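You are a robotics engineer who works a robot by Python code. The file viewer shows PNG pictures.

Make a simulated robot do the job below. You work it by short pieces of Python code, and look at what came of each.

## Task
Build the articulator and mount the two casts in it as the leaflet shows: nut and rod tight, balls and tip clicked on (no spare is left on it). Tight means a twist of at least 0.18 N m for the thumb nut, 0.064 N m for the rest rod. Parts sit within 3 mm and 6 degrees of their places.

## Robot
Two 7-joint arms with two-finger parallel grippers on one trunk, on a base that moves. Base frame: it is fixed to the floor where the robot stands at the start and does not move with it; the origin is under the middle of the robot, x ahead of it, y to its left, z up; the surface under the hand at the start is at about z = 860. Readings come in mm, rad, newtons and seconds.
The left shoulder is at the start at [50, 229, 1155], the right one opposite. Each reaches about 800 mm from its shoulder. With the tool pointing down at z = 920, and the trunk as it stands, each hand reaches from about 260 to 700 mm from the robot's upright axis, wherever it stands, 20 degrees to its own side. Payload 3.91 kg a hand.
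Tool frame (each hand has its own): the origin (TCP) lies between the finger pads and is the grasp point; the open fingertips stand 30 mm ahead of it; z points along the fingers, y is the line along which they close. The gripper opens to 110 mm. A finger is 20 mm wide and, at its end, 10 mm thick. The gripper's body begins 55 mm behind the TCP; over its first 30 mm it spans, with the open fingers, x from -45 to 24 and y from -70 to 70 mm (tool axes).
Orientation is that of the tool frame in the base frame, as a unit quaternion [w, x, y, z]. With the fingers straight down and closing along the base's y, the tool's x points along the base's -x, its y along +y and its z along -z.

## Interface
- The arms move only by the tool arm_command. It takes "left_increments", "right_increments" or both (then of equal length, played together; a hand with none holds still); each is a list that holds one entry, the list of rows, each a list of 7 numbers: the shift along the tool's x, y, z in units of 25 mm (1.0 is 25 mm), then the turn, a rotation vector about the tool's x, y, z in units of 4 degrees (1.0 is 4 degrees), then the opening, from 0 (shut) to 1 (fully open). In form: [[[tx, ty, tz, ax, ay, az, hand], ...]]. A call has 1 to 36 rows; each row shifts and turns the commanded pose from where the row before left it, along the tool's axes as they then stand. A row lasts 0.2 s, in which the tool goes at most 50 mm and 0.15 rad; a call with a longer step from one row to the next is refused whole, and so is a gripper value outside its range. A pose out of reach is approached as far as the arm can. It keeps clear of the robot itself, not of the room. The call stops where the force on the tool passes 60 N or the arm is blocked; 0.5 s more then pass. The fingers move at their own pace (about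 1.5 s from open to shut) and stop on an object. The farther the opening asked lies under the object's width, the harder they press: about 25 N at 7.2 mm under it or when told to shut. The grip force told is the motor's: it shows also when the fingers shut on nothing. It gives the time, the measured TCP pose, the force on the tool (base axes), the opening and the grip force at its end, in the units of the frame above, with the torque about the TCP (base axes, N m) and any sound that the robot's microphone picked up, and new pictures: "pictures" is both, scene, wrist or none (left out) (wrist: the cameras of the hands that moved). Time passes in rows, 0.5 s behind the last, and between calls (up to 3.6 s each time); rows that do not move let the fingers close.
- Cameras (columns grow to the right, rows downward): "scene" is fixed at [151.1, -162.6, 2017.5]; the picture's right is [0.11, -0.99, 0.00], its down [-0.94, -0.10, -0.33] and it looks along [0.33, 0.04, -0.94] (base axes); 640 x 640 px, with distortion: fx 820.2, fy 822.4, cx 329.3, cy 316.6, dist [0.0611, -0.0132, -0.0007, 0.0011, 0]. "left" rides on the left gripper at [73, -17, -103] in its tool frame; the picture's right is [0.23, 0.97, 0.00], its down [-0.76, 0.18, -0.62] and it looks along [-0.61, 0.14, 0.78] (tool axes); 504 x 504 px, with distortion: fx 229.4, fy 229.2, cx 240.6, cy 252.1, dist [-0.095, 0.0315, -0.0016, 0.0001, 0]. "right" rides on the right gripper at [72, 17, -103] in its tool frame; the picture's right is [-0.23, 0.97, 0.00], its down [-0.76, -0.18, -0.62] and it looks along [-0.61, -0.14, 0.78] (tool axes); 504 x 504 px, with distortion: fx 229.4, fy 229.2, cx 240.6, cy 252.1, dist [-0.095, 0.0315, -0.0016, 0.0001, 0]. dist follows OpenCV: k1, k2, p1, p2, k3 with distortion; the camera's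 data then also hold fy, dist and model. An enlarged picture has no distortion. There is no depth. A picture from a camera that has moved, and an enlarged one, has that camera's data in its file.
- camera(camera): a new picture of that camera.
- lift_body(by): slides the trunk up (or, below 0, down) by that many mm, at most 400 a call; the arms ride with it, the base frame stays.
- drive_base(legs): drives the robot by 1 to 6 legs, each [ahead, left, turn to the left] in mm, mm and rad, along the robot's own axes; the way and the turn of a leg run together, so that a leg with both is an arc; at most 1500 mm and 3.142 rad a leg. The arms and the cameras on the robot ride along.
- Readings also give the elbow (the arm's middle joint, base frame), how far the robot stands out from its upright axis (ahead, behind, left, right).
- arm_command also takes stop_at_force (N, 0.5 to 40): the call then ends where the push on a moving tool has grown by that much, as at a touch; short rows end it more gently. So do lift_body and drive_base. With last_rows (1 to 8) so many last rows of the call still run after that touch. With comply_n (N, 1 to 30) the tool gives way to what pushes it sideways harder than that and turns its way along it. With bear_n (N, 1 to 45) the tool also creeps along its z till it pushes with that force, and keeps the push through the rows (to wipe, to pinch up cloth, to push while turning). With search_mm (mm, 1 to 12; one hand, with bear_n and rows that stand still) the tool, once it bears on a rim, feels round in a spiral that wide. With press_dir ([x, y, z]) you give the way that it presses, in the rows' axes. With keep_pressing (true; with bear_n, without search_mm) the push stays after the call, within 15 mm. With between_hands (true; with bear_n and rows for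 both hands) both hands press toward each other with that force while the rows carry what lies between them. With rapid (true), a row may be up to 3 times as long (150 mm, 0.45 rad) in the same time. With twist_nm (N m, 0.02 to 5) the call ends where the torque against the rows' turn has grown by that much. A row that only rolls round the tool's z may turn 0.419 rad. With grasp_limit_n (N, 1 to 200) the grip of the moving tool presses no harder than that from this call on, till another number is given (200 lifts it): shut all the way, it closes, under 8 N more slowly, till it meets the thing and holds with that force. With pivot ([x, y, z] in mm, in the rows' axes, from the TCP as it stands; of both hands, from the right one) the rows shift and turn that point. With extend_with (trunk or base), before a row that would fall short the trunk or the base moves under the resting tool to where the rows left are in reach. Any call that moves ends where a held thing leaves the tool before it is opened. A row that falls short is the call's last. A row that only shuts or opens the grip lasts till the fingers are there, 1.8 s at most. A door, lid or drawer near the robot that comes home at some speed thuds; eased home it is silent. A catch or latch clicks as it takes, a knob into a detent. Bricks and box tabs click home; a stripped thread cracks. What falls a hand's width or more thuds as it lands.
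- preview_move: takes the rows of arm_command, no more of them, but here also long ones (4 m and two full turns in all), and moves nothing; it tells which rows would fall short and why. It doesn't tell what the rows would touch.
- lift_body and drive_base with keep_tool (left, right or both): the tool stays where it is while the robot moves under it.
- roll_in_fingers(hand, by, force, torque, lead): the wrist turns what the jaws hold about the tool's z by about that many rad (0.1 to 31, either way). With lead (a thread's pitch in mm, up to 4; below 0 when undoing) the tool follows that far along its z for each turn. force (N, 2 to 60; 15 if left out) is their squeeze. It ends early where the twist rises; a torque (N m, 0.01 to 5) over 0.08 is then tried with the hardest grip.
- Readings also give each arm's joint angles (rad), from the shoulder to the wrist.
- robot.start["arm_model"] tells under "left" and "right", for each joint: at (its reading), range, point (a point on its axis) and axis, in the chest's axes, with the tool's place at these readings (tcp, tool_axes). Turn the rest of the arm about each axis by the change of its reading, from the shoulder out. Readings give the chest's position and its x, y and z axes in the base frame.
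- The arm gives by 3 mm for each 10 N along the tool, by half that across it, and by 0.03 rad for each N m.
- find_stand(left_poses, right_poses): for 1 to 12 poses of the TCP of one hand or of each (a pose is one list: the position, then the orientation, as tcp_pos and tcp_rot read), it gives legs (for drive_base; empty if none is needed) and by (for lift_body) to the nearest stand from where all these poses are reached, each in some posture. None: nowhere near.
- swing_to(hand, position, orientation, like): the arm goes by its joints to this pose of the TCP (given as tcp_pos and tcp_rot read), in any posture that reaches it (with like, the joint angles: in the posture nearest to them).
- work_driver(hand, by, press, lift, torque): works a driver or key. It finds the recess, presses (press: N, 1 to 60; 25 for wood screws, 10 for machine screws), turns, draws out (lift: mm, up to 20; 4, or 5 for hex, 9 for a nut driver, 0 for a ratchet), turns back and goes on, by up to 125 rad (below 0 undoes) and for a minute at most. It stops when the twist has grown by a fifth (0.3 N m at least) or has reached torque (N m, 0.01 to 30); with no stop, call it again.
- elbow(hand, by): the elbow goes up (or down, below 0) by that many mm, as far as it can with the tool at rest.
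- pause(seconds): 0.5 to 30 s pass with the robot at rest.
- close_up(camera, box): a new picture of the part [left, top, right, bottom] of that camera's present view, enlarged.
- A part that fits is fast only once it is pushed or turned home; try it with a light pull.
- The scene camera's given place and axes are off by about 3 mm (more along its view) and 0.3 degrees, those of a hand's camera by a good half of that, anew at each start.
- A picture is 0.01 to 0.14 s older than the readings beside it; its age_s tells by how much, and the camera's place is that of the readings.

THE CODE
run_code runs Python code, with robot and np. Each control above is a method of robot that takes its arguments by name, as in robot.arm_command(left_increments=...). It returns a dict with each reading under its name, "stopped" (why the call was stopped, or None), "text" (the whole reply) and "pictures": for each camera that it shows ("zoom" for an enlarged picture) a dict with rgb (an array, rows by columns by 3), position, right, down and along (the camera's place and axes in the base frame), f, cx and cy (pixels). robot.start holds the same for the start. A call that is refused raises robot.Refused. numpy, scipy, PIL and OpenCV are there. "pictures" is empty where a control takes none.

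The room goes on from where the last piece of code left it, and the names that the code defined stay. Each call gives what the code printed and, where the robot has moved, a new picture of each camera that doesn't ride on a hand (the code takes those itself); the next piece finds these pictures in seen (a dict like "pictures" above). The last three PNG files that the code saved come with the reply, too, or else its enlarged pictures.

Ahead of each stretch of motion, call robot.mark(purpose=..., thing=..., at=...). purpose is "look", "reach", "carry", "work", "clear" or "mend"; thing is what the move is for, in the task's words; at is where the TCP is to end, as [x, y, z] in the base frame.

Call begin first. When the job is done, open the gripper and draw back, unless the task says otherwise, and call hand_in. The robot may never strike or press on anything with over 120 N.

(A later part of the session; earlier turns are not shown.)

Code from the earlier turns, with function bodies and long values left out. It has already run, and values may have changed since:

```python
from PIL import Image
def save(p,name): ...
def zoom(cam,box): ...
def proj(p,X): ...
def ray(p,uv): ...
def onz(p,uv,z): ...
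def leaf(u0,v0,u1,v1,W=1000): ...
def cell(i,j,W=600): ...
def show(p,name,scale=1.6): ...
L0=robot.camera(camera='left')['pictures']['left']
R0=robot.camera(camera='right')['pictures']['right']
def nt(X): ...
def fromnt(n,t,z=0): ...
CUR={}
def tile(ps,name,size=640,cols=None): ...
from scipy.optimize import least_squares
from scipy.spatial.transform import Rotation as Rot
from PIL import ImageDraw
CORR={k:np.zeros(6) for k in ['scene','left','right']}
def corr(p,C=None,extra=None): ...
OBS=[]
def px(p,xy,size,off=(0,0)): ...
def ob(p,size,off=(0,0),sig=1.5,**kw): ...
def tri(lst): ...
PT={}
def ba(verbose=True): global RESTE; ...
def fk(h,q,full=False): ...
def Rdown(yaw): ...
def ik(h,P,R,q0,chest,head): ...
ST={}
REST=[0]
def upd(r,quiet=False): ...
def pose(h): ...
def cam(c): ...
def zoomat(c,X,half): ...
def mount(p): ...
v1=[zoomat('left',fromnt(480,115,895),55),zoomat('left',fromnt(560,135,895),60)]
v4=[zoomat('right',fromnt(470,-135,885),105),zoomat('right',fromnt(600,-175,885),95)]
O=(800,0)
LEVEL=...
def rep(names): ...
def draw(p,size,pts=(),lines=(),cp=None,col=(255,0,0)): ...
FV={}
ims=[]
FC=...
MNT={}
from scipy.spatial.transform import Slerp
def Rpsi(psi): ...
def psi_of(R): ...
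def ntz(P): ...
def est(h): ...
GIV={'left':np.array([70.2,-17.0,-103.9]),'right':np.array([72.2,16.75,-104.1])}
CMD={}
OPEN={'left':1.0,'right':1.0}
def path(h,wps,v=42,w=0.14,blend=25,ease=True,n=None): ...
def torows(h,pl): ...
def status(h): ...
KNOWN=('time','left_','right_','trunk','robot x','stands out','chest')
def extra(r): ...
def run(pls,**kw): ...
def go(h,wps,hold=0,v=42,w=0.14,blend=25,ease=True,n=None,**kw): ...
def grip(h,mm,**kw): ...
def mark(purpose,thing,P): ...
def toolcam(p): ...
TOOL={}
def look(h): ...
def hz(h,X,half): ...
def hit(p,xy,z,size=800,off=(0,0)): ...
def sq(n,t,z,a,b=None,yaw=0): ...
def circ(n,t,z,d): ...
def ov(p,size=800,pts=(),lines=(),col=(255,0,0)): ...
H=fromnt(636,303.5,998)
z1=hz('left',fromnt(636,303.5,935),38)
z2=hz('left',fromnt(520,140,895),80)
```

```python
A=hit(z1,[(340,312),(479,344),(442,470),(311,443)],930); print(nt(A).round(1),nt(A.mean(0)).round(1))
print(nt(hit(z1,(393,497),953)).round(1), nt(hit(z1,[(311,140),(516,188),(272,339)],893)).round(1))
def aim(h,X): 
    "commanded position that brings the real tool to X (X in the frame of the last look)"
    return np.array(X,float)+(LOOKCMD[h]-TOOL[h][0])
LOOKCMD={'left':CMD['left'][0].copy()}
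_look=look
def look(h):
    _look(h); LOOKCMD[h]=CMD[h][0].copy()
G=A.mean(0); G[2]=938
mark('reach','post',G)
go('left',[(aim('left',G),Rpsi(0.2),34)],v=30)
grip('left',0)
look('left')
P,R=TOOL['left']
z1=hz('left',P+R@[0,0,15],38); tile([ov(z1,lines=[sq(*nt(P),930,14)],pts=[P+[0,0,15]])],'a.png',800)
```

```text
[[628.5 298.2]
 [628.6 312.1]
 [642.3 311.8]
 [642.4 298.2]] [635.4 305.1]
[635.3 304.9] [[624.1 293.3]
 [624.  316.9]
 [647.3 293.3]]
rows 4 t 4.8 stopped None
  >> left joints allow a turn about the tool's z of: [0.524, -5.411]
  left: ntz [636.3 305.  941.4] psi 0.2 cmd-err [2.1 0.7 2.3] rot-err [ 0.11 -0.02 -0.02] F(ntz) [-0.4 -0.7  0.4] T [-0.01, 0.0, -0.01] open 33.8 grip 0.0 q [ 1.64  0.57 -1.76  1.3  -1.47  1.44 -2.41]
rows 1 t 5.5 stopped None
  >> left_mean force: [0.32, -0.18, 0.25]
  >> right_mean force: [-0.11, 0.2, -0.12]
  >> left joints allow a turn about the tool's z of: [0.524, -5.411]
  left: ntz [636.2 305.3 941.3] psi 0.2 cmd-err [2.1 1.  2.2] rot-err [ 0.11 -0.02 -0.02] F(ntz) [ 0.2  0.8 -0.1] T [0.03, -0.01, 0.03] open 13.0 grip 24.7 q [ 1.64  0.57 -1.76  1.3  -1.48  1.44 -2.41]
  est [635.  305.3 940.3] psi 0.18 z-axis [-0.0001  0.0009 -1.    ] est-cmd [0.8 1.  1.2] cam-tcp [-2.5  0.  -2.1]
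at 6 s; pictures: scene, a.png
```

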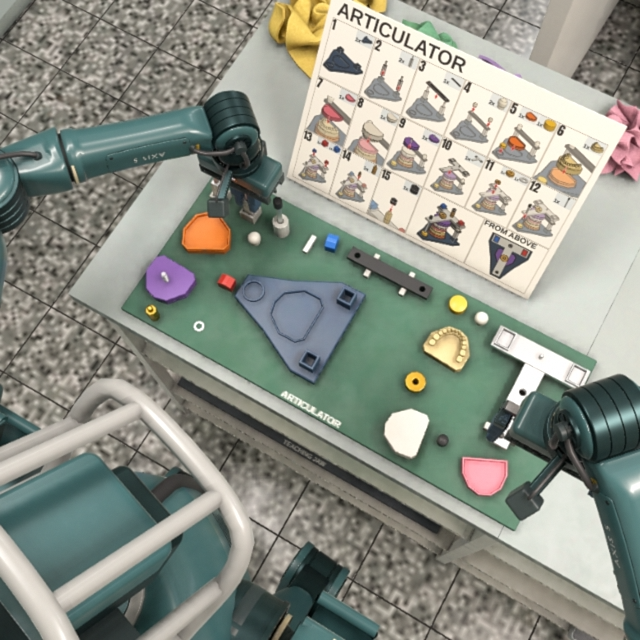

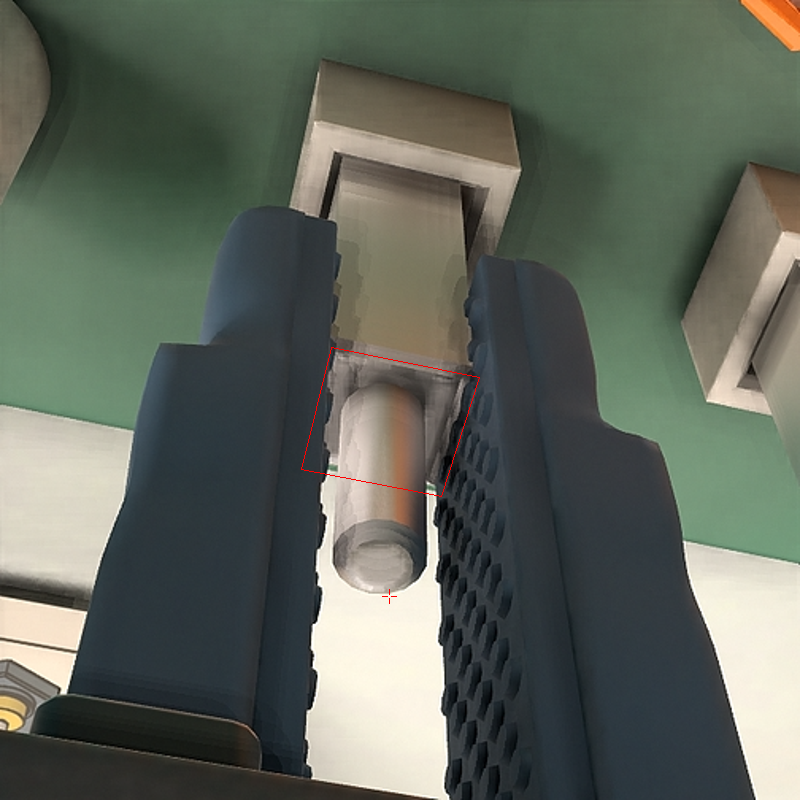

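```python
print(nt(hit(z1,[(315,120),(521,168)],893)).round(1), nt(hit(z1,(381,563),953)).round(1))
OFF={'left':fromnt(1.1,0.9,0.0),'right':np.zeros(3)}   # real - commanded
def C(h,n,t,z): return fromnt(n,t,z)-OFF[h]
mark('carry','post',fromnt(470.7,104.5,954))
P=CMD['left'][0]
go('left',[(P+[0,0,58],None,0),(C('left',560,255,1002),),(C('left',470.7,104.5,1000),Rpsi(0)),(C('left',470.7,104.5,980),)],blend=25)
look('left'); P,R=TOOL['left']
z1=hz('left',fromnt(470.7,104.5,912),30); z2=zoomat('scene',fromnt(470.7,104.5,915),45)
tile([ov(z1,lines=[sq(470.7,104.5,906,22.4),sq(*nt(P),P[2]-67,14)]),z2],'a.png',800)
```

```text
[[622.1 294.1]
 [622.2 317.4]] [633.5 304.3]
rows 10 t 8.0 stopped None
  >> left joints allow a turn about the tool's z of: [1.222, -5.236]
  left: ntz [472.2 102.6 980.4] psi 0.2 cmd-err [ 2.6 -1.   0.4] rot-err [ 0.11 -0.02  0.18] F(ntz) [-0.2 -0.4 -0.1] T [-0.03, -0.02, 0.02] open 13.0 grip 25.2 q [ 1.74  0.26 -1.7   1.77 -1.43  1.46 -1.65]
  est [471.8 102.7 979.8] psi 0.17 z-axis [-0.0002  0.001  -1.    ] est-cmd [ 2.2 -0.9 -0.2] cam-tcp [-1.   0.2 -1.2]
at 8 s; pictures: scene, a.png
```

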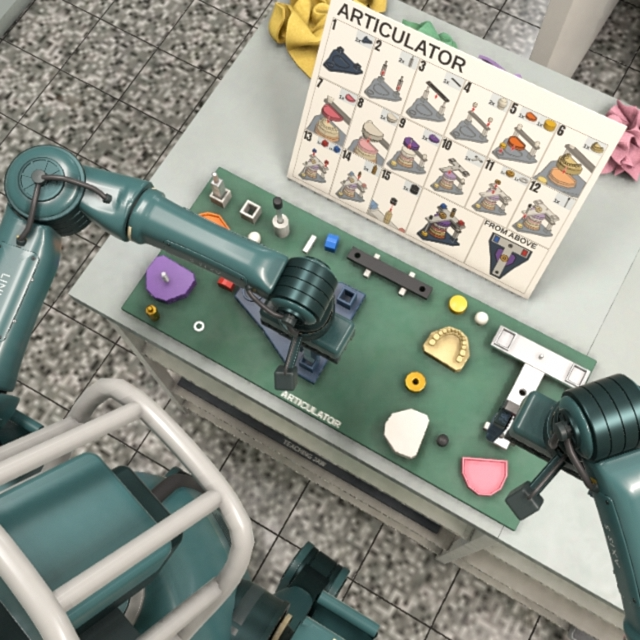

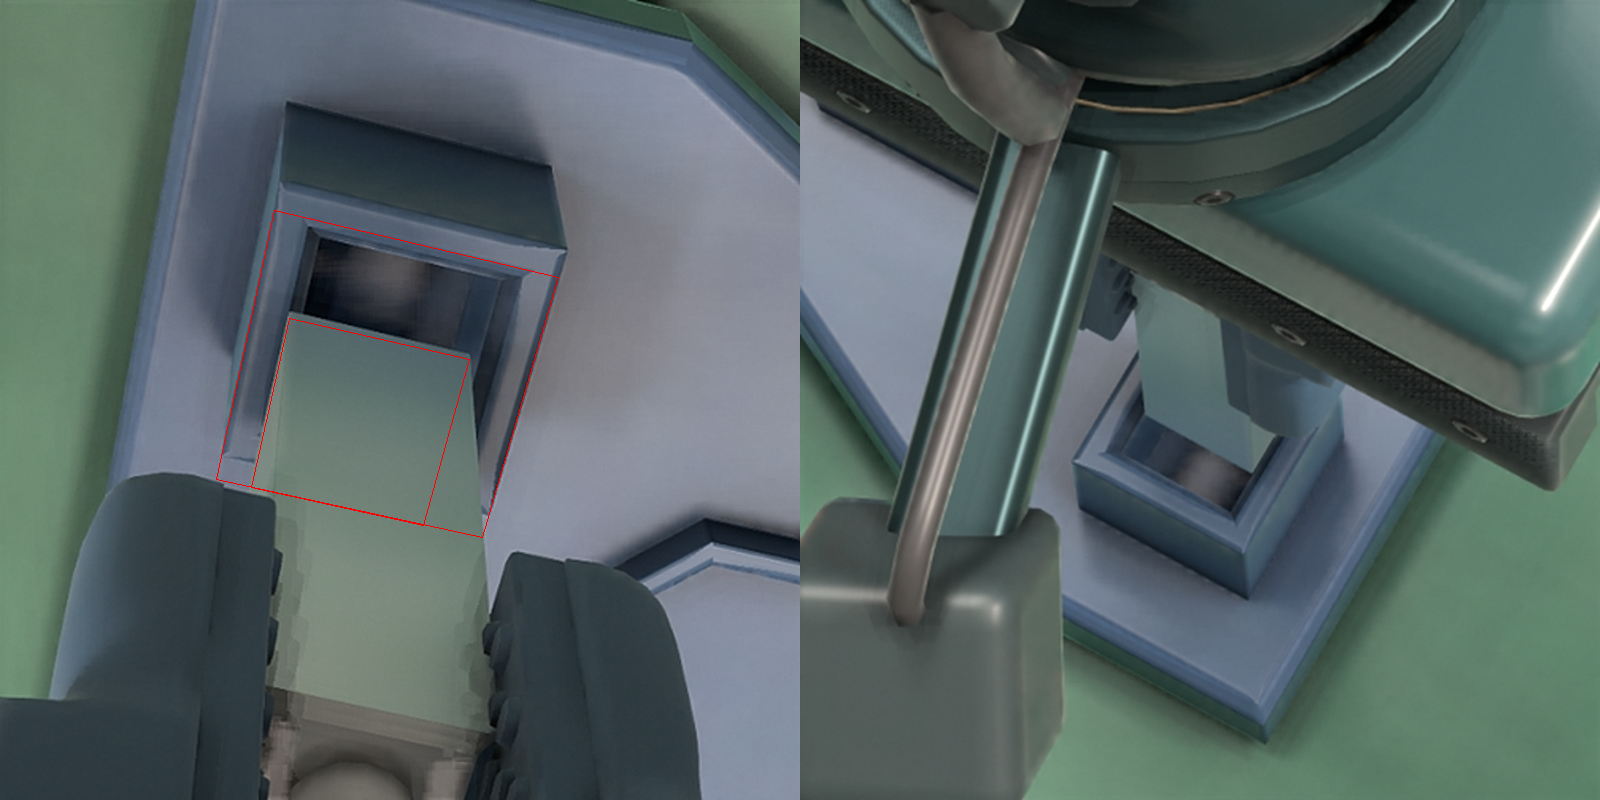

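```python
from scipy.sparse import lil_matrix
def Tof(p):
    if 'T' in p: return p['T']
    h=p['cam']; P,R=p['tool'] if p.get('tool') is not None else (L0 if h=='left' else R0)['tool']
    Rc=np.stack([p['right'],p['down'],p['along']],1); U,_,Vt=np.linalg.svd(Rc); R2=U@Vt@GIVR[h].T
    Ra=Rot.from_matrix([R,R2]).mean().as_matrix(); return (P+p['position']-Ra@GIV[h])/2,Ra
GIVR={}
for h,ps in [('left',[L0,v1[0],z1]),('right',[R0,v4[0]])]:
    GIVR[h]=Rot.from_matrix([p['tool'][1].T@np.stack([p['right'],p['down'],p['along']],1) for p in ps]).mean().as_matrix()
def est(h):
    p=dict(CUR[h]); p.pop('T',None); return Tof(p)
for o in OBS:
    if o[1]['cam']!='scene' and 'T' not in o[1]: o[1]['T']=Tof(o[1])
FOB=[(h,FV[h,s_],px(FV[h,s_],c_,600),s_,sx) for h in['left','right'] for s_ in(-1,1) for c_,sx in zip(FC[h,s_],(1,-1))]
FG=np.array([9.85,57.2,30.])
DIST=[('sA_mm','sB_mm',110),('sA_mp','sB_mp',110),('sA_pp','sB_pp',110),('sA_pm','sB_pm',110),('barL','barR',110),('Pp_pp','Pm_pp',110)]
def ba(usedist=False):
    global FG,RESTE
    cnt={}
    for o in OBS: cnt[o[0]]=cnt.get(o[0],0)+1
    names=sorted(n for n in cnt if cnt[n]>1); ni={n:i for i,n in enumerate(names)}
    rk=lambda p:p.get('rest',p['cam']+'0')
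    rests=sorted({rk(o[1]) for o in OBS if o[1]['cam']!='scene'}); nr=len(rests)
    def tri2(n):
        A=np.zeros((3,3)); B=np.zeros(3)
        for o in OBS:
            if o[0]==n:
                q=corr(o[1]) if o[1]['cam']=='scene' else toolcam(o[1]); d=ray(q,o[2])[0]; M=np.eye(3)-np.outer(d,d); A+=M; B+=M@q['position']
        return np.linalg.solve(A,B)
    X0=np.array([PT[n] if n in PT else tri2(n) for n in names])
    groups={}
    for o in OBS:
        if o[0] in ni: groups.setdefault(id(o[1]),[]).append(o)
    G=[(g[0][1],np.array([ni[o[0]] for o in g]),np.array([o[2] for o in g]),np.array([o[3] for o in g])[:,None],g) for g in groups.values()]
    hs=['left','right']; nb=21+6*nr; NOM={'left':np.array([72,-17,-103.]),'right':np.array([72,17,-103.])}
    def mn(x,h): d=x[6+6*hs.index(h):][:6]; return NOM[h]+d[:3],GIVR[h]@Rot.from_rotvec(d[3:]/1000).as_matrix()
    def f(x,rep=False):
        E=x[21:nb].reshape(-1,6); X=x[nb:].reshape(-1,3); res=[]; M={h:mn(x,h) for h in hs}
        for p,ix,uv,sg,g in G:
            if p['cam']=='scene': q=corr(p,{'scene':x[:6]})
            else:
                e=E[rests.index(rk(p))]; P,R=p['T']; R=Rot.from_rotvec(e[3:]/1000).as_matrix()@R; q=dict(p); m=M[p['cam']]
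                q['position']=P+e[:3]+R@m[0]; q['right'],q['down'],q['along']=(R@m[1]).T
            rr=(proj(q,X[ix])-uv)/sg; res.append(rr.ravel())
            if rep:
                for o,r_ in zip(g,rr):
                    if np.linalg.norm(r_)>3: print('  outlier',o[0],rk(p),r_.round(1))
        for h,p,uv,s_,sx in FOB:
            q=dict(p); q['position']=M[h][0]; q['right'],q['down'],q['along']=M[h][1].T
            res.append((proj(q,x[18:21]*[sx,s_,1])[0]-uv)/2)
        res+= [x[:6]/[3,3,6,5,5,5],x[6:18]/([1.5,1.5,1.5,3,3,3]*2),(x[18:21]-[9.85,57,30])/[.5,1.5,.5],(E/[.6,.6,.6,1,1,1]).ravel()]
        for L in LEVEL:
            zz=X[[ni[n] for n in L if n in ni],2]
            if len(zz)>1: res.append((zz-zz.mean())/0.3)
        if usedist: res.append([(np.linalg.norm(X[ni[i]]-X[ni[j]])-d)/0.15 for i,j,d in DIST])
        return np.concatenate(res)
    x0=np.concatenate([CORR['scene']]+[np.r_[MNT[h][0]-NOM[h],Rot.from_matrix(GIVR[h].T@MNT[h][1]).as_rotvec()*1000] for h in hs]+[FG,np.zeros(6*nr),X0.ravel()])
    s=least_squares(f,x0,loss='soft_l1',f_scale=2,ftol=1e-5,max_nfev=12); x=s.x; f(x,True)
    sd=np.sqrt(np.diag(np.linalg.inv(s.jac.T@s.jac)))
    CORR['scene']=x[:6]; FG=x[18:21]
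    for h in hs: MNT[h]=list(mn(x,h))
    PT.update(zip(names,x[nb:].reshape(-1,3))); RESTE=dict(zip(rests,x[21:nb].reshape(-1,6)))
    print('scene',x[:6].round(1),sd[:6].round(1),'\nleft',MNT['left'][0].round(1),x[9:12].round(1),sd[6:12].round(1),'\nright',MNT['right'][0].round(1),x[15:18].round(1),sd[12:18].round(1),'\nfinger',FG.round(1),'rms',np.sqrt(np.mean(s.fun**2)).round(2))
    for k,e in RESTE.items(): print(' ',k,ntz(e[:3]).round(1),e[3:].round(1),end=';')
    print()
OBS[:]=[o for o in OBS if not(o[0]=='uL2' and o[1]['cam']=='scene')]
ob(z1,800,sB_mm=(279,181),sB_mp=(567,249),sBb_mm=(286,101),sBb_mp=(553,166),xa=(289,312),xb=(469,355),rimL3=(710,536))
ob(z2,800,O,xb=(1143,413),xa=(1252,471),sB_mp=(1073,461),sB_mm=(1245,553),sBb_mp=(1078,508),sBb_mm=(1250,600))
OBS[:]=[o for o in OBS if not(o[0]=='rimL3' and o[1] is z1)]
ba(); rep(['xa','xb','sB_mm','sB_mp','sB_pp','sBb_mm','sA_mm','washer','h1b_mm','barL','barR','q2_mm','p2'])
ba(True); rep(['xa','xb','sB_mm','sB_mp','sB_pp','sBb_mm','sA_mm','washer','h1b_mm','barL','barR','q2_mm','p2'])
```

```text
outlier xb scene2 [ 8.9 -3.4]
  outlier xa scene2 [ 8.1 -0.4]
scene [ 2.  -2.3 -5.  -1.5 -8.   5. ] [1.9 2.1 1.9 1.8 1.6 1.1] 
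left [  71.8  -16.8 -102.6] [-1.8 -1.2 -0.8] [0.6 0.3 0.9 1.8 1.5 1.1] 
right [  71.9   17.4 -103.8] [-1.3 -0.5 -1.2] [0.6 0.4 0.9 2.1 2.1 1.4] 
finger [ 9.8 56.9 29.3] rms 0.77
  left0 [ 0.6 -0.5  0.2] [-0.5 -0.2 -0.1];  left2 [ 0.5 -0.9  0.4] [ 0.  -0.3 -0.4];  left6 [ 1.4 -0.3 -0.2] [-0.2 -0.1  0.2];  right0 [0.3 0.1 0.5] [ 0.  -0.4  0.4];  right2 [-0.1 -0.4 -0.1] [-0.1  0.3 -0.3];
xa [469.6  96. ] 903.9 | xb [470.8 111. ] 900.6 | sB_mm [459.5  92.9] 905.7 | sB_mp [459.3 115.3] 905.9 | sB_pp [481.8 115.4] 905.6 | sBb_mm [459.5  92.9] 886.0 | sA_mm [569.  93.] 905.8 | washer [442.5 277.2] 873.9 | h1b_mm [624.4 346.7] 874.0 | barL [649.7 124.5] 890.9 | barR [649.1  14.8] 890.8 | q2_mm [629.1 297.2] 929.6 | p2 [635.6 303.4] 952.8 | 
  outlier xb scene2 [ 8.3 -3. ]
  outlier xa scene2 [ 7.2 -0.1]
scene [ 1.8 -2.2 -5.3 -1.5 -7.9  5. ] [1.9 2.  1.3 1.8 1.6 1.1] 
left [  71.7  -16.7 -102.6] [-2.  -1.7 -1.1] [0.6 0.3 0.9 1.7 1.5 1.1] 
right [  71.9   17.4 -103.9] [-1.3 -0.5 -1.2] [0.6 0.4 0.9 2.  1.9 1.4] 
finger [ 9.8 56.9 29.1] rms 0.76
  left0 [ 0.4 -0.5  0.1] [-0.4 -0.2 -0.1];  left2 [ 0.4 -0.7  0.4] [ 0.  -0.1 -0.2];  left6 [ 1.2 -0.3 -0.1] [-0.2 -0.1  0.1];  right0 [0.2 0.1 0.4] [ 0.  -0.3  0.3];  right2 [-0.3 -0.4 -0.1] [-0.1  0.3 -0.2];
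xa [469.3  96. ] 904.6 | xb [470.4 111. ] 901.5 | sB_mm [459.5  92.9] 905.5 | sB_mp [459.3 115.3] 905.8 | sB_pp [481.7 115.5] 905.5 | sBb_mm [459.5  92.9] 885.8 | sA_mm [569.3  93. ] 905.5 | washer [442.5 277.3] 873.7 | h1b_mm [624.3 346.8] 874.0 | barL [649.7 124.7] 890.9 | barR [649.1  14.8] 890.8 | q2_mm [629.1 297.2] 929.6 | p2 [635.6 303.5] 952.8 |
at 8 s; pictures: none, as the robot has not moved
```

```python
OBS[:]=[o for o in OBS if o[0] not in('xa','xb')]
print('hand sock',nt(hit(z1,[(279,181),(567,249)],905.7)).round(1),nt(hit(z1,[(286,101),(553,166)],886)).round(1))
for zz in(909,913,917):
    print(zz,'hand post',nt(hit(z1,[(289,312),(469,355)],zz)).round(1).ravel(),'scene post',nt(hit(z2,[(1252,471),(1143,413)],zz,800,O)).round(1).ravel())
print('scene sock',nt(hit(z2,[(1245,553),(1073,461)],905.7,800,O)).round(1))
cam('scene'); z3=zoomat('scene',fromnt(470.7,104.5,912),20); z4=hz('left',fromnt(466,104.5,912),18)
tile([z4,z3],'a.png',800)
```

```text
hand sock [[458.1  93.3]
 [458.  115.8]] [[458.1  93.3]
 [458.1 116. ]]
909 hand post [466.5  96.  466.6 110.2] scene post [467.6  96.4 467.5 110.6]
913 hand post [464.9  95.7 465.1 109.6] scene post [466.7  95.7 466.5 109.9]
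917 hand post [463.4  95.5 463.5 109.1] scene post [465.7  95.  465.6 109.2]
scene sock [[459.6  92.8]
 [459.4 115.3]]
at 8 s; pictures: a.png
```

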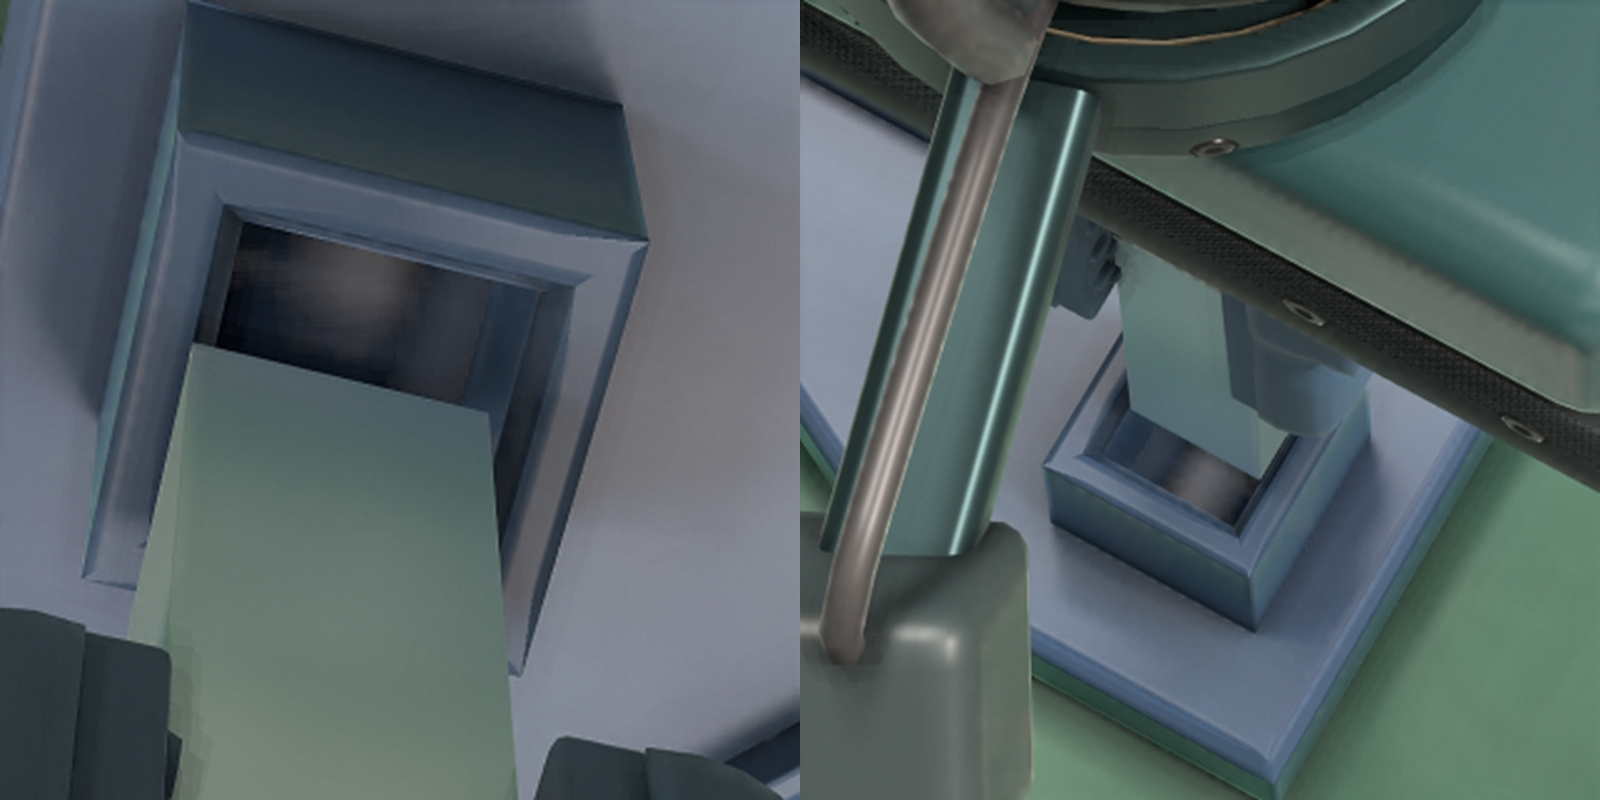

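```python
def D(n,t,z): return fromnt(n,t,z)
P=CMD['left'][0].copy()
mark('carry','post',fromnt(470.6,104.1,953))
pl=path('left',[(P+D(-2.8,1.6,-3),),(P+D(-2.8,1.6,-29),)],v=4,blend=1)
r=run({'left':pl},stop_at_force=6)
print(r['text'])
```

```text
rows 10 t 10.8 stopped stopped in row 10 (left hand): the force on the tool changed by as much as was asked; the commanded pose now lies on the row's line, as far along as the tool got
  >> left joints allow a turn about the tool's z of: [1.222, -4.712]
  >> stopped in row 10 (left hand): the force on the tool changed by as much as was asked; the commanded pose now lies on the row's line, as far along as the tool got
  left: ntz [470.3 106.8 952.6] psi 0.2 cmd-err [0. 0. 0.] rot-err [0. 0. 0.] F(ntz) [ 1.  -0.5  0.9] T [-0.02, -0.05, -0.03] open 13.0 grip 25.4 q [ 1.7   0.27 -1.74  1.78 -1.48  1.41 -1.63]
time: 10.8
left_tcp_pos: [473.9, -89.6, 952.6]
left_tcp_rot: [0.001, 0.202, 0.979, 0.0]
left_ft_force: [0.7, -0.9, 0.9]
left_torque: [-0.02, -0.05, -0.03]
left_opening: 13.0
left_grasp_force: 25.4
left_joint angles: [1.703, 0.269, -1.744, 1.785, -1.475, 1.408, -1.634]
left_elbow: [553.9, 196.0, 1192.5]
right_tcp_pos: [325.4, -373.3, 1140.2]
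right_tcp_rot: [0.0, 0.206, 0.978, 0.0]
right_ft_force: [-0.8, 0.5, 0.1]
right_torque: [-0.02, 0.0, 0.0]
right_opening: 110.1
right_grasp_force: 0.0
right_joint angles: [1.855, 1.176, -1.309, 1.93, -1.258, 2.014, -2.302]
right_elbow: [71.1, -463.9, 1197.6]
left joints allow a turn about the tool's z of: [1.222, -4.712]
trunk travel left (down, up): [-373.0, 130.0]
robot x, y, heading: [114.3, 73.9, -0.418]
stands out: [439.0, 295.0, 347.0, 574.0]
chest position: [112.9, 70.7, 1153.2]
chest axes: [[0.9145, -0.4045, 0.0], [0.4045, 0.9145, 0.0], [0.0, 0.0, 1.0]]
stopped in row 10 (left hand): the force on the tool changed by as much as was asked; the commanded pose now lies on the row's line, as far along as the tool got
at 11 s; pictures: scene
```

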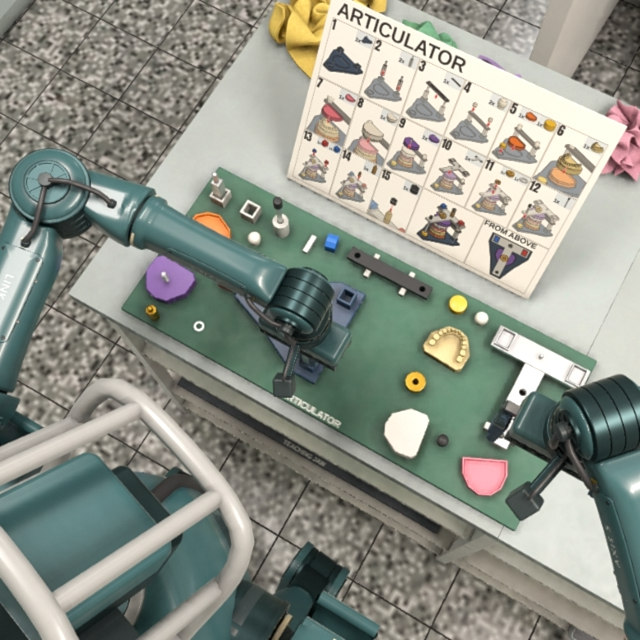

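```python
import re
CMD['left']=[P+D(-2.8,1.6,-27.4),Rpsi(0)]
OFF['left']=D(2.2,0.2,0)
def run(pls,**kw):
    N=max(len(p) for p in pls.values()); args={}
    for h,pl in pls.items():
        pl=pl+[pl[-1]]*(N-len(pl)); pls[h]=pl; args[h+'_increments']=[torows(h,pl)]
    r=upd(robot.arm_command(**args,**kw),True)
    print('rows',N,'t',r['time'],'stopped',r['stopped'])
    for l in r['text'].split('\n'):
        if (not l.startswith(KNOWN) or ('mean' in l and any(l.startswith(h) for h in pls))) and 'joints allow' not in l and l!=r['stopped']: print('  >>',l)
    for h,pl in pls.items():
        P,R=pose(h); m=re.search(r'row (\d+)',r['stopped'] or '')
        if 'bear_n' in kw or 'comply_n' in kw:
            CMD[h]=[P-OFF[h],R]; OPEN[h]=pl[-1][2]
        elif m and 'last_rows' not in kw:
            i=int(m.group(1))-1; S=[(CMD[h][0],CMD[h][1],OPEN[h])]+pl; best=None
            for j in range(max(0,i-2),min(i+1,len(pl))):
                a_,b_=S[j][0],S[j+1][0]; d=b_-a_; s=1 if d@d<1e-6 else np.clip((P-OFF[h]-a_)@d/(d@d),0,1); X=a_+s*d; e=np.linalg.norm(P-OFF[h]-X)
                if best is None or e<=best[0]: best=(e,X,S[j+1][1])
            CMD[h]=[best[1],best[2]]; OPEN[h]=pl[min(i,len(pl)-1)][2]
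        elif r['stopped']:
            CMD[h]=[P-OFF[h],R]; OPEN[h]=pl[-1][2]
        else: CMD[h]=[pl[-1][0],pl[-1][1]]; OPEN[h]=pl[-1][2]
        status(h)
    return r
mark('clear','post',fromnt(470.6,104.1,1010))
grip('left',34)
P=CMD['left'][0].copy()
mark('reach','second post',fromnt(636.2,358.2,938))
go('left',[(P+D(0,0,72),),(C('left',636.2,358.6,1022),),(C('left',636.2,358.6,998),)],blend=22)
look('left')
z1=hz('left',fromnt(636,358,935),38); cam('scene'); z2=zoomat('scene',fromnt(470.7,104.5,925),40)
tile([ov(z1,lines=[sq(636.2,358.4,930,14),circ(636.2,358.4,953,5)]),z2],'a.png',800)
```

```text
rows 1 t 11.6 stopped None
  >> left_mean force: [0.06, -0.31, 0.37]
  left: ntz [467.  106.4 953.8] psi 0.2 cmd-err [0.2 1.2 1.2] rot-err [-0.02 -0.11  0.18] F(ntz) [0.2 0.4 0.1] T [-0.04, -0.03, -0.02] open 33.7 grip 0.1 q [ 1.7   0.27 -1.74  1.79 -1.48  1.41 -1.63]
rows 11 t 14.3 stopped None
  left: ntz [ 634.8  359.1 1000. ] psi 0.1 cmd-err [0.8 0.7 2. ] rot-err [0.   0.   0.07] F(ntz) [-0.2 -0.3  0.5] T [0.02, -0.01, 0.0] open 33.7 grip 0.1 q [ 1.71  0.68 -1.68  1.3  -1.46  1.57 -2.52]
  est [634.6 359.1 999.2] psi 0.1 z-axis [-0.0001 -0.0004 -1.    ] est-cmd [0.6 0.7 1.2] cam-tcp [-0.4 -0.1 -1.6]
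at 14 s; pictures: scene, a.png
```

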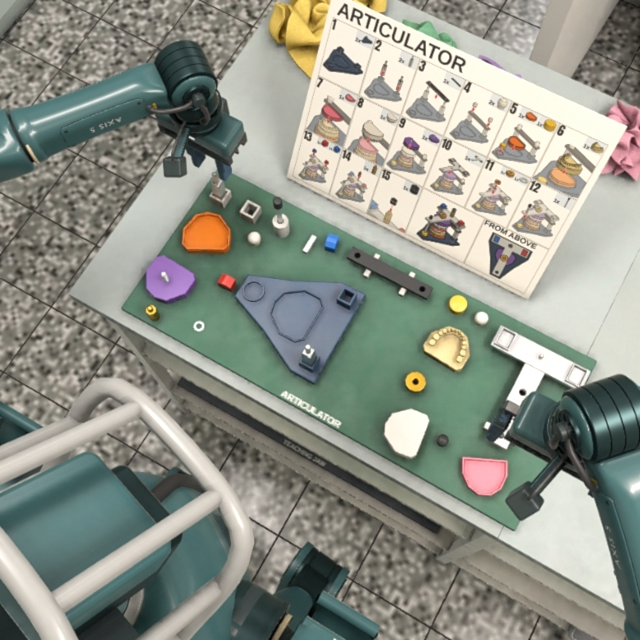

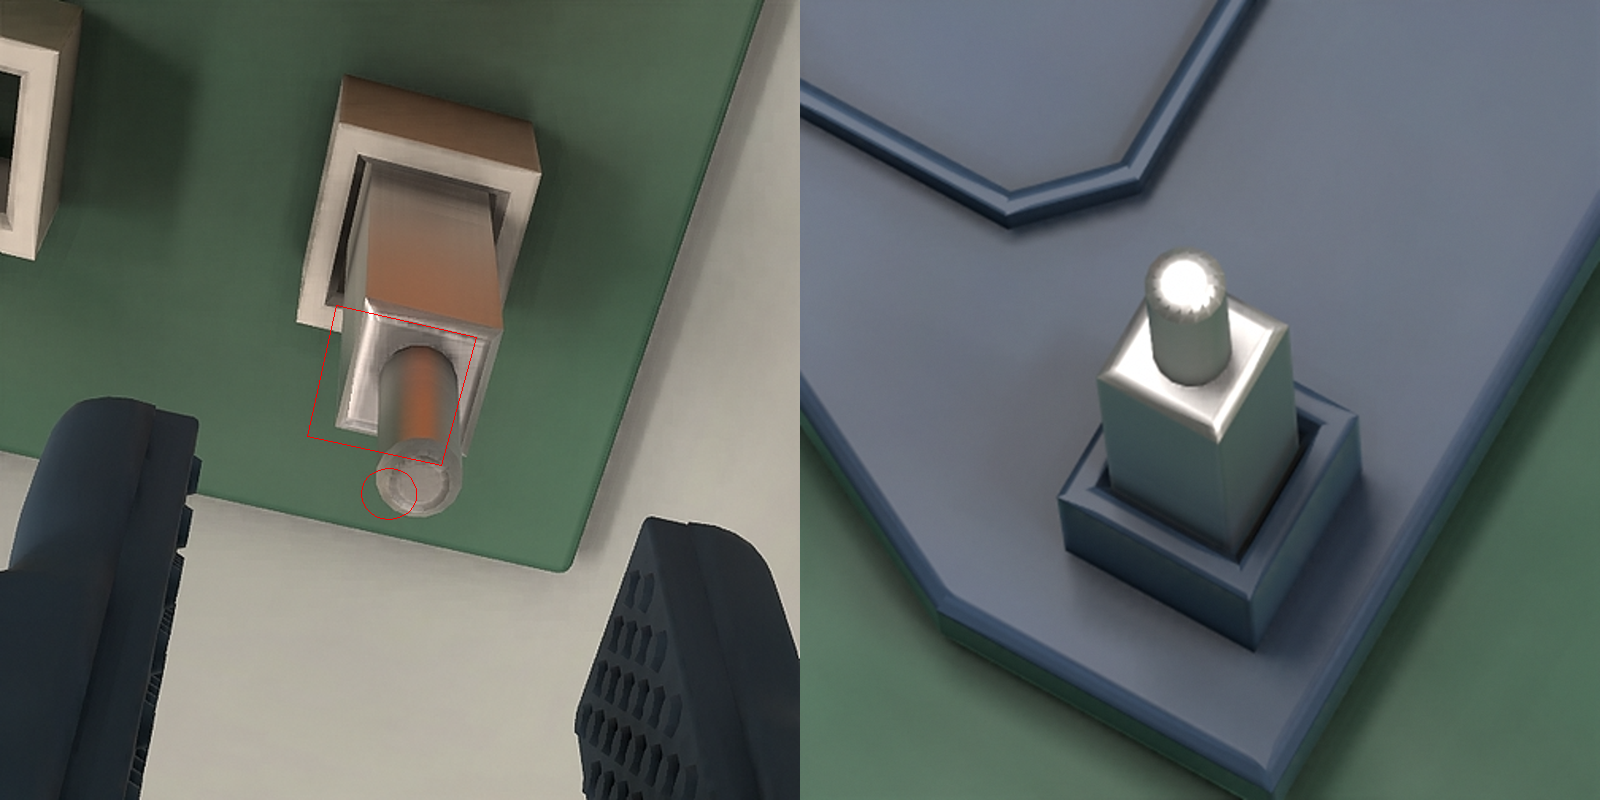

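```python
A=hit(z1,[(366,297),(503,330),(465,456),(335,427)],930); print(nt(A).round(1).ravel(),nt(A.mean(0)).round(1), nt(hit(z1,(420,483),953)).round(1))
G=A.mean(0); G[2]=939
print('cmd',ntz(aim('left',G)))
mark('reach','second post',G)
go('left',[(aim('left',G),None,34)],v=30)
grip('left',0)
mark('carry','second post',fromnt(580.4,104,954))
P=CMD['left'][0].copy()
go('left',[(P+[0,0,62],None,0),(D(585,290,1002),),(D(576.8,105.2,1002),),(D(576.8,105.2,979),)],blend=22)
look('left'); P,R=TOOL['left']
z1=hz('left',fromnt(578,104.5,912),24); cam('scene'); z2=zoomat('scene',fromnt(580,104.5,915),35)
tile([ov(z1,lines=[sq(580.4,104,905.7,22.4),sq(*nt(P),P[2]-66,14)]),z2],'a.png',800)
```

```text
[627.7 354.  627.9 367.7 641.6 367.5 641.5 353.9] [634.7 360.8] [634.5 360.8]
cmd [634.1005744  360.1074549  937.80855432]
rows 4 t 15.5 stopped None
  left: ntz [635.3 360.  940.5] psi 0.2 cmd-err [ 1.2 -0.1  2.7] rot-err [-0.02 -0.11  0.18] F(ntz) [0.2 0.6 0. ] T [-0.03, 0.0, 0.02] open 33.7 grip 0.1 q [ 1.64  0.68 -1.75  1.3  -1.48  1.45 -2.52]
rows 1 t 16.2 stopped None
  >> left_mean force: [-0.07, 0.0, 0.37]
  left: ntz [635.2 359.9 940.4] psi 0.2 cmd-err [ 1.1 -0.2  2.6] rot-err [-0.02 -0.11  0.18] F(ntz) [-0.6 -0.4  0.1] T [0.02, -0.01, 0.02] open 13.0 grip 24.8 q [ 1.64  0.68 -1.75  1.3  -1.48  1.45 -2.52]
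rows 10 t 18.7 stopped None
  left: ntz [578.8 105.8 980.3] psi 0.2 cmd-err [2.  0.6 1.3] rot-err [-0.02 -0.11  0.18] F(ntz) [-0.7  0.4 -0.2] T [0.0, -0.02, -0.01] open 12.9 grip 25.0 q [ 1.7   0.17 -1.7   1.31 -1.42  1.49 -2.  ]
  est [577.9 105.1 980.3] psi 0.13 z-axis [ 0.0015  0.     -1.    ] est-cmd [ 1.1 -0.1  1.3] cam-tcp [-1.8 -1.3 -0.1]
at 19 s; pictures: scene, a.png
```

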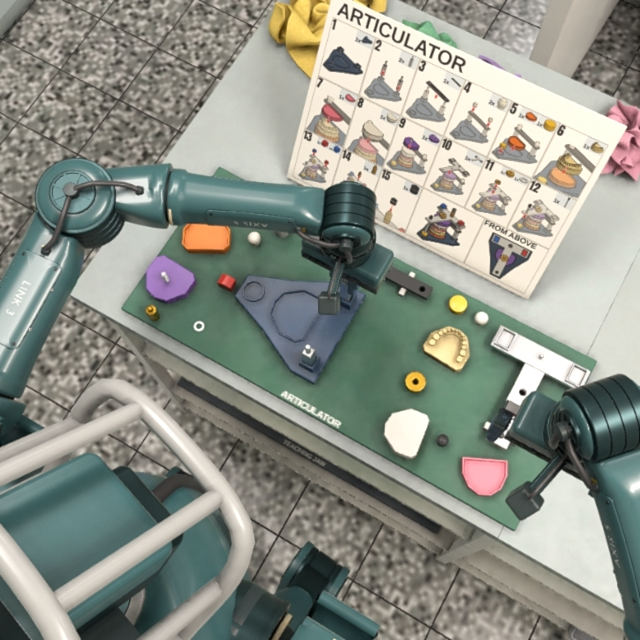

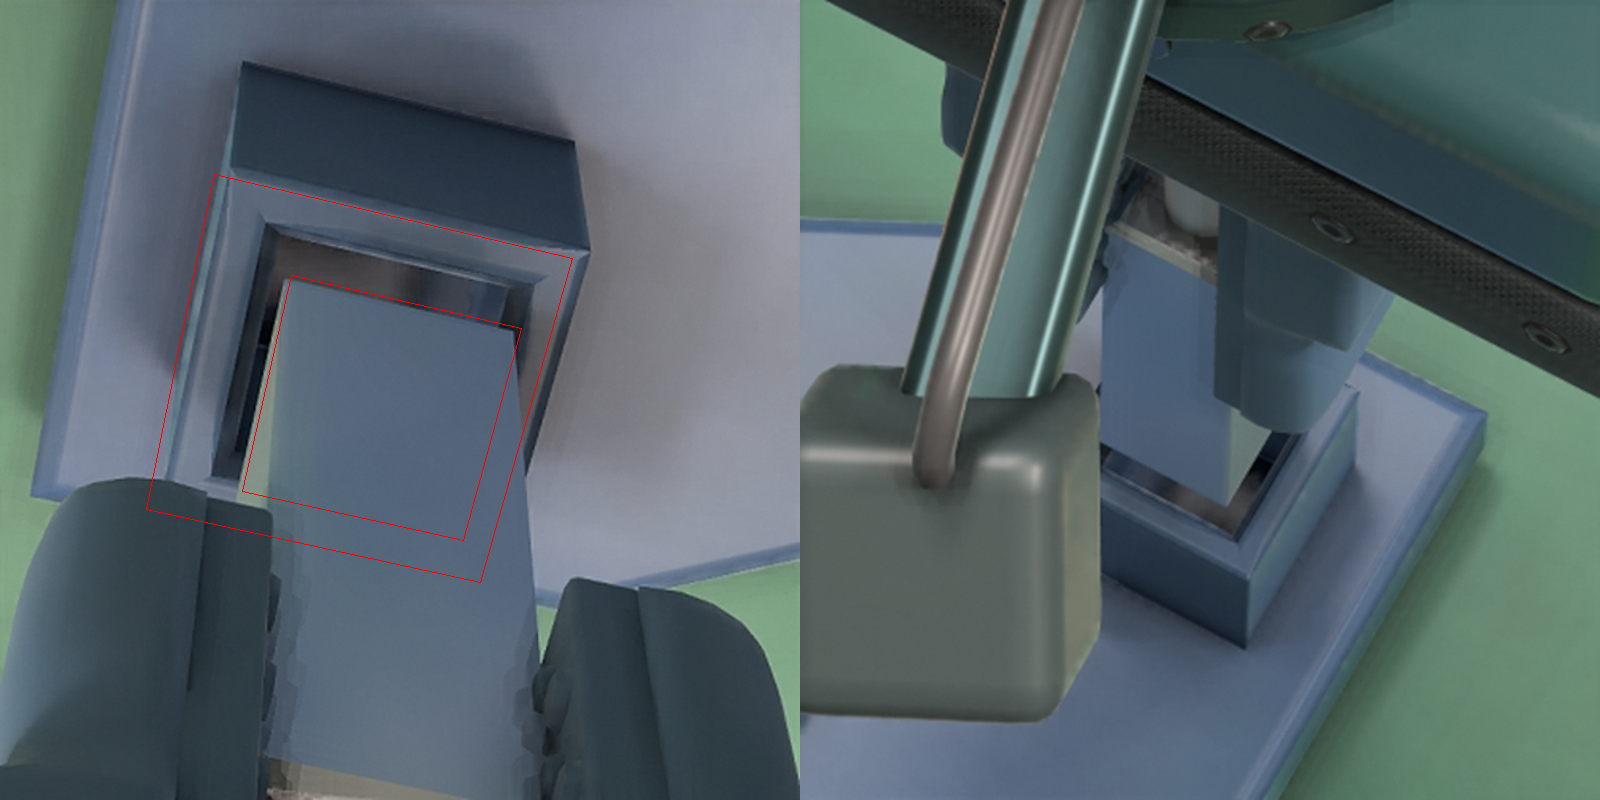

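```python
s_=nt(hit(z1,[(230,166),(591,249)],905.7)); p_=nt(hit(z1,[(284,278),(513,331)],TOOL['left'][0][2]-66.7)); print(s_.round(1).ravel(),p_.round(1).ravel())
d=s_.mean(0)+[4.2,0]-p_.mean(0); print(d)
print('scene',(nt(hit(z2,(1248,580),905.7,800,O))+[4.2,4.2]-nt(hit(z2,(1228,507),913.5,800,O))).round(1))
P=CMD['left'][0].copy()
mark('carry','second post',fromnt(580.4,104,953))
r=go('left',[(P+D(d[0],d[1],-3),),(P+D(d[0],d[1],-29),)],v=4,blend=1,stop_at_force=6)
```

```text
[568.5  93.6 568.4 116.1] [571.5  97.8 571.5 111.8]
[1.17442566 0.11084888]
scene [1.1 0.2]
rows 9 t 20.7 stopped None
  left: ntz [579.3 105.3 952.9] psi 0.2 cmd-err [ 1.3 -0.   2.9] rot-err [-0.02 -0.11  0.18] F(ntz) [ 0.9 -0.  -0.5] T [-0.01, 0.02, 0.01] open 12.9 grip 24.6 q [ 1.66  0.16 -1.73  1.31 -1.45  1.45 -2.  ]
at 21 s; pictures: scene
```

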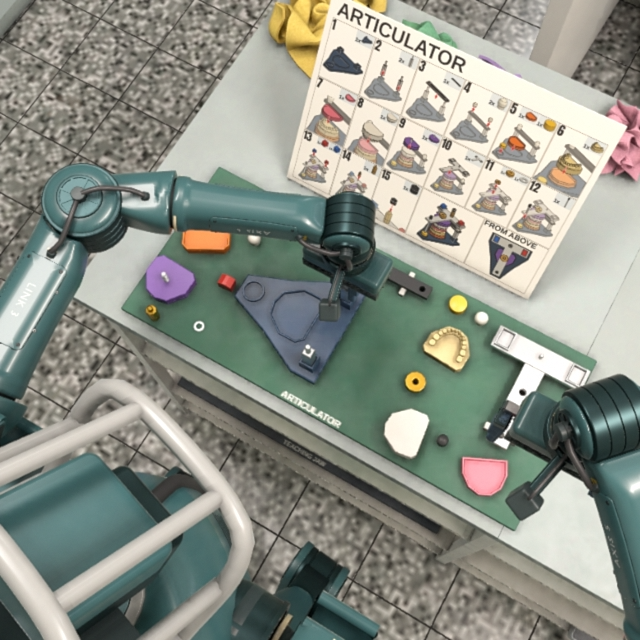

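```python
OFF['left']=D(2.0,-0.8,1.8)
mark('clear','second post',fromnt(580.4,104,1015))
grip('left',34)
P=CMD['left'][0].copy()
pl=path('left',[(P+D(0,0,66),),(C('left',590,215,1016),Rpsi(45),40),(C('left',600,275.6,1005),Rpsi(120)),(C('left',600,275.6,952),Rpsi(160))],blend=20)
pr=path('right',[(C('right',590,-40,1060),Rpsi(-60),44),(C('right',649.4,69.6,1000),Rpsi(-90)),(C('right',649.4,69.6,955),)],blend=30,n=len(pl))
print(len(pl),[round(np.linalg.norm(a_[0]-b_[0])) for a_,b_ in zip(pl,pr)])
pv=robot.preview_move(left_increments=[torows('left',pl)],right_increments=[torows('right',pr)]); print(pv['text'])
```

```text
rows 1 t 21.4 stopped None
  >> left_mean force: [0.05, -0.1, 0.39]
  left: ntz [578.8 104.7 952.5] psi 0.2 cmd-err [ 0.8 -0.6  2.5] rot-err [-0.02 -0.11  0.18] F(ntz) [ 0.6 -0.6  0. ] T [-0.02, 0.01, 0.01] open 34.2 grip 0.1 q [ 1.66  0.16 -1.73  1.31 -1.45  1.45 -2.  ]
24 [375, 347, 342, 343, 344, 346, 348, 351, 342, 333, 325, 317, 309, 301, 291, 280, 268, 256, 245, 232, 220, 214, 213, 213]
every row is in reach
at 21 s; pictures: scene
```

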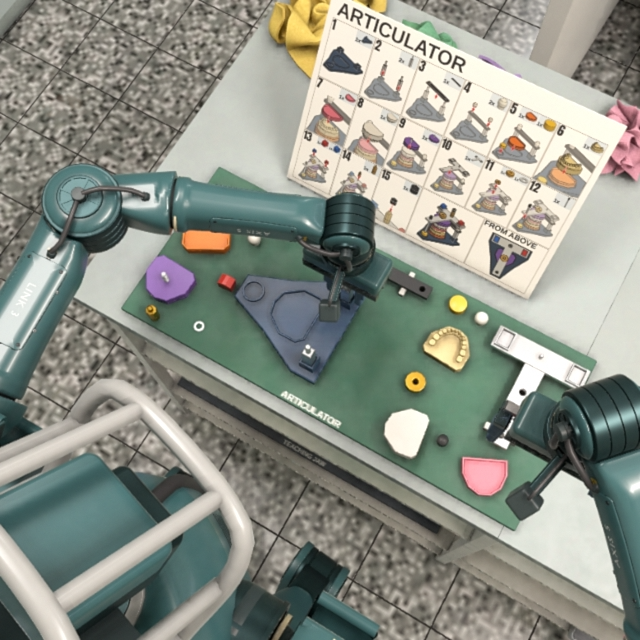

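```python
def gap(pl,pr):
    def pts(h,P,R): return np.array([P+R@v for v in [MNT[h][0]+[5,0,-15],[0,50,-75],[0,-50,-75],[0,0,-120],[0,0,0]]])
    N=max(len(pl),len(pr)); pl=pl+[pl[-1]]*(N-len(pl)); pr=pr+[pr[-1]]*(N-len(pr))
    return round(min(np.linalg.norm(pts('left',*a_[:2])[:,None]-pts('right',*b_[:2])[None],axis=2).min() for a_,b_ in zip(pl,pr)))
g=gap(pl,pr); print(g); assert g>80
mark('reach','crossbar',fromnt(649.4,69.6,909))
run({'left':pl,'right':pr})
look('left'); look('right')
z1=hz('right',fromnt(649.4,69.6,891),85); z2=hz('left',fromnt(600,275.6,886),30)
tile([ov(z1,lines=[circ(649.7,124.6,891,9.5),circ(649.1,14.8,891,9.5)]),ov(z2,pts=[fromnt(600,275.6,886)])],'a.png',800)
cam('scene'); z3=zoomat('scene',fromnt(470,104,945),30); z4=hz('right',fromnt(580,104,945),35)
tile([z3,z4],'b.png',600)
```

```text
109
rows 24 t 26.6 stopped None
  left: ntz [599.2 276.1 952.6] psi 160.0 cmd-err [ 1.2 -0.3  2.4] rot-err [ 0.04  0.11 -0.04] F(ntz) [-0.1 -0.7  0.4] T [-0.01, -0.03, 0.0] open 40.0 grip 0.1 q [ 1.74  0.58 -1.87  1.48 -1.4   1.38  0.52]
  right: ntz [648.9  70.3 953.6] psi -89.6 cmd-err [-0.5  0.7 -1.4] rot-err [0.25 0.03 0.4 ] F(ntz) [ 0.3 -0.2  0.5] T [-0.01, 0.01, 0.01] open 43.7 grip 0.1 q [ 1.6   0.12 -1.66  0.97 -1.5   1.51 -0.74]
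  est [600.9 276.  952.2] psi 159.93 z-axis [-0.0015  0.0001 -1.    ] est-cmd [ 2.9 -0.4  2. ] cam-tcp [ 3.5 -0.3 -0.8]
  est [649.   70.8 954.4] psi -89.68 z-axis [-0.0021  0.0025 -1.    ] est-cmd [-0.4  1.2 -0.6] cam-tcp [0.2 1.  1.6]
at 27 s; pictures: scene, a.png, b.png
```

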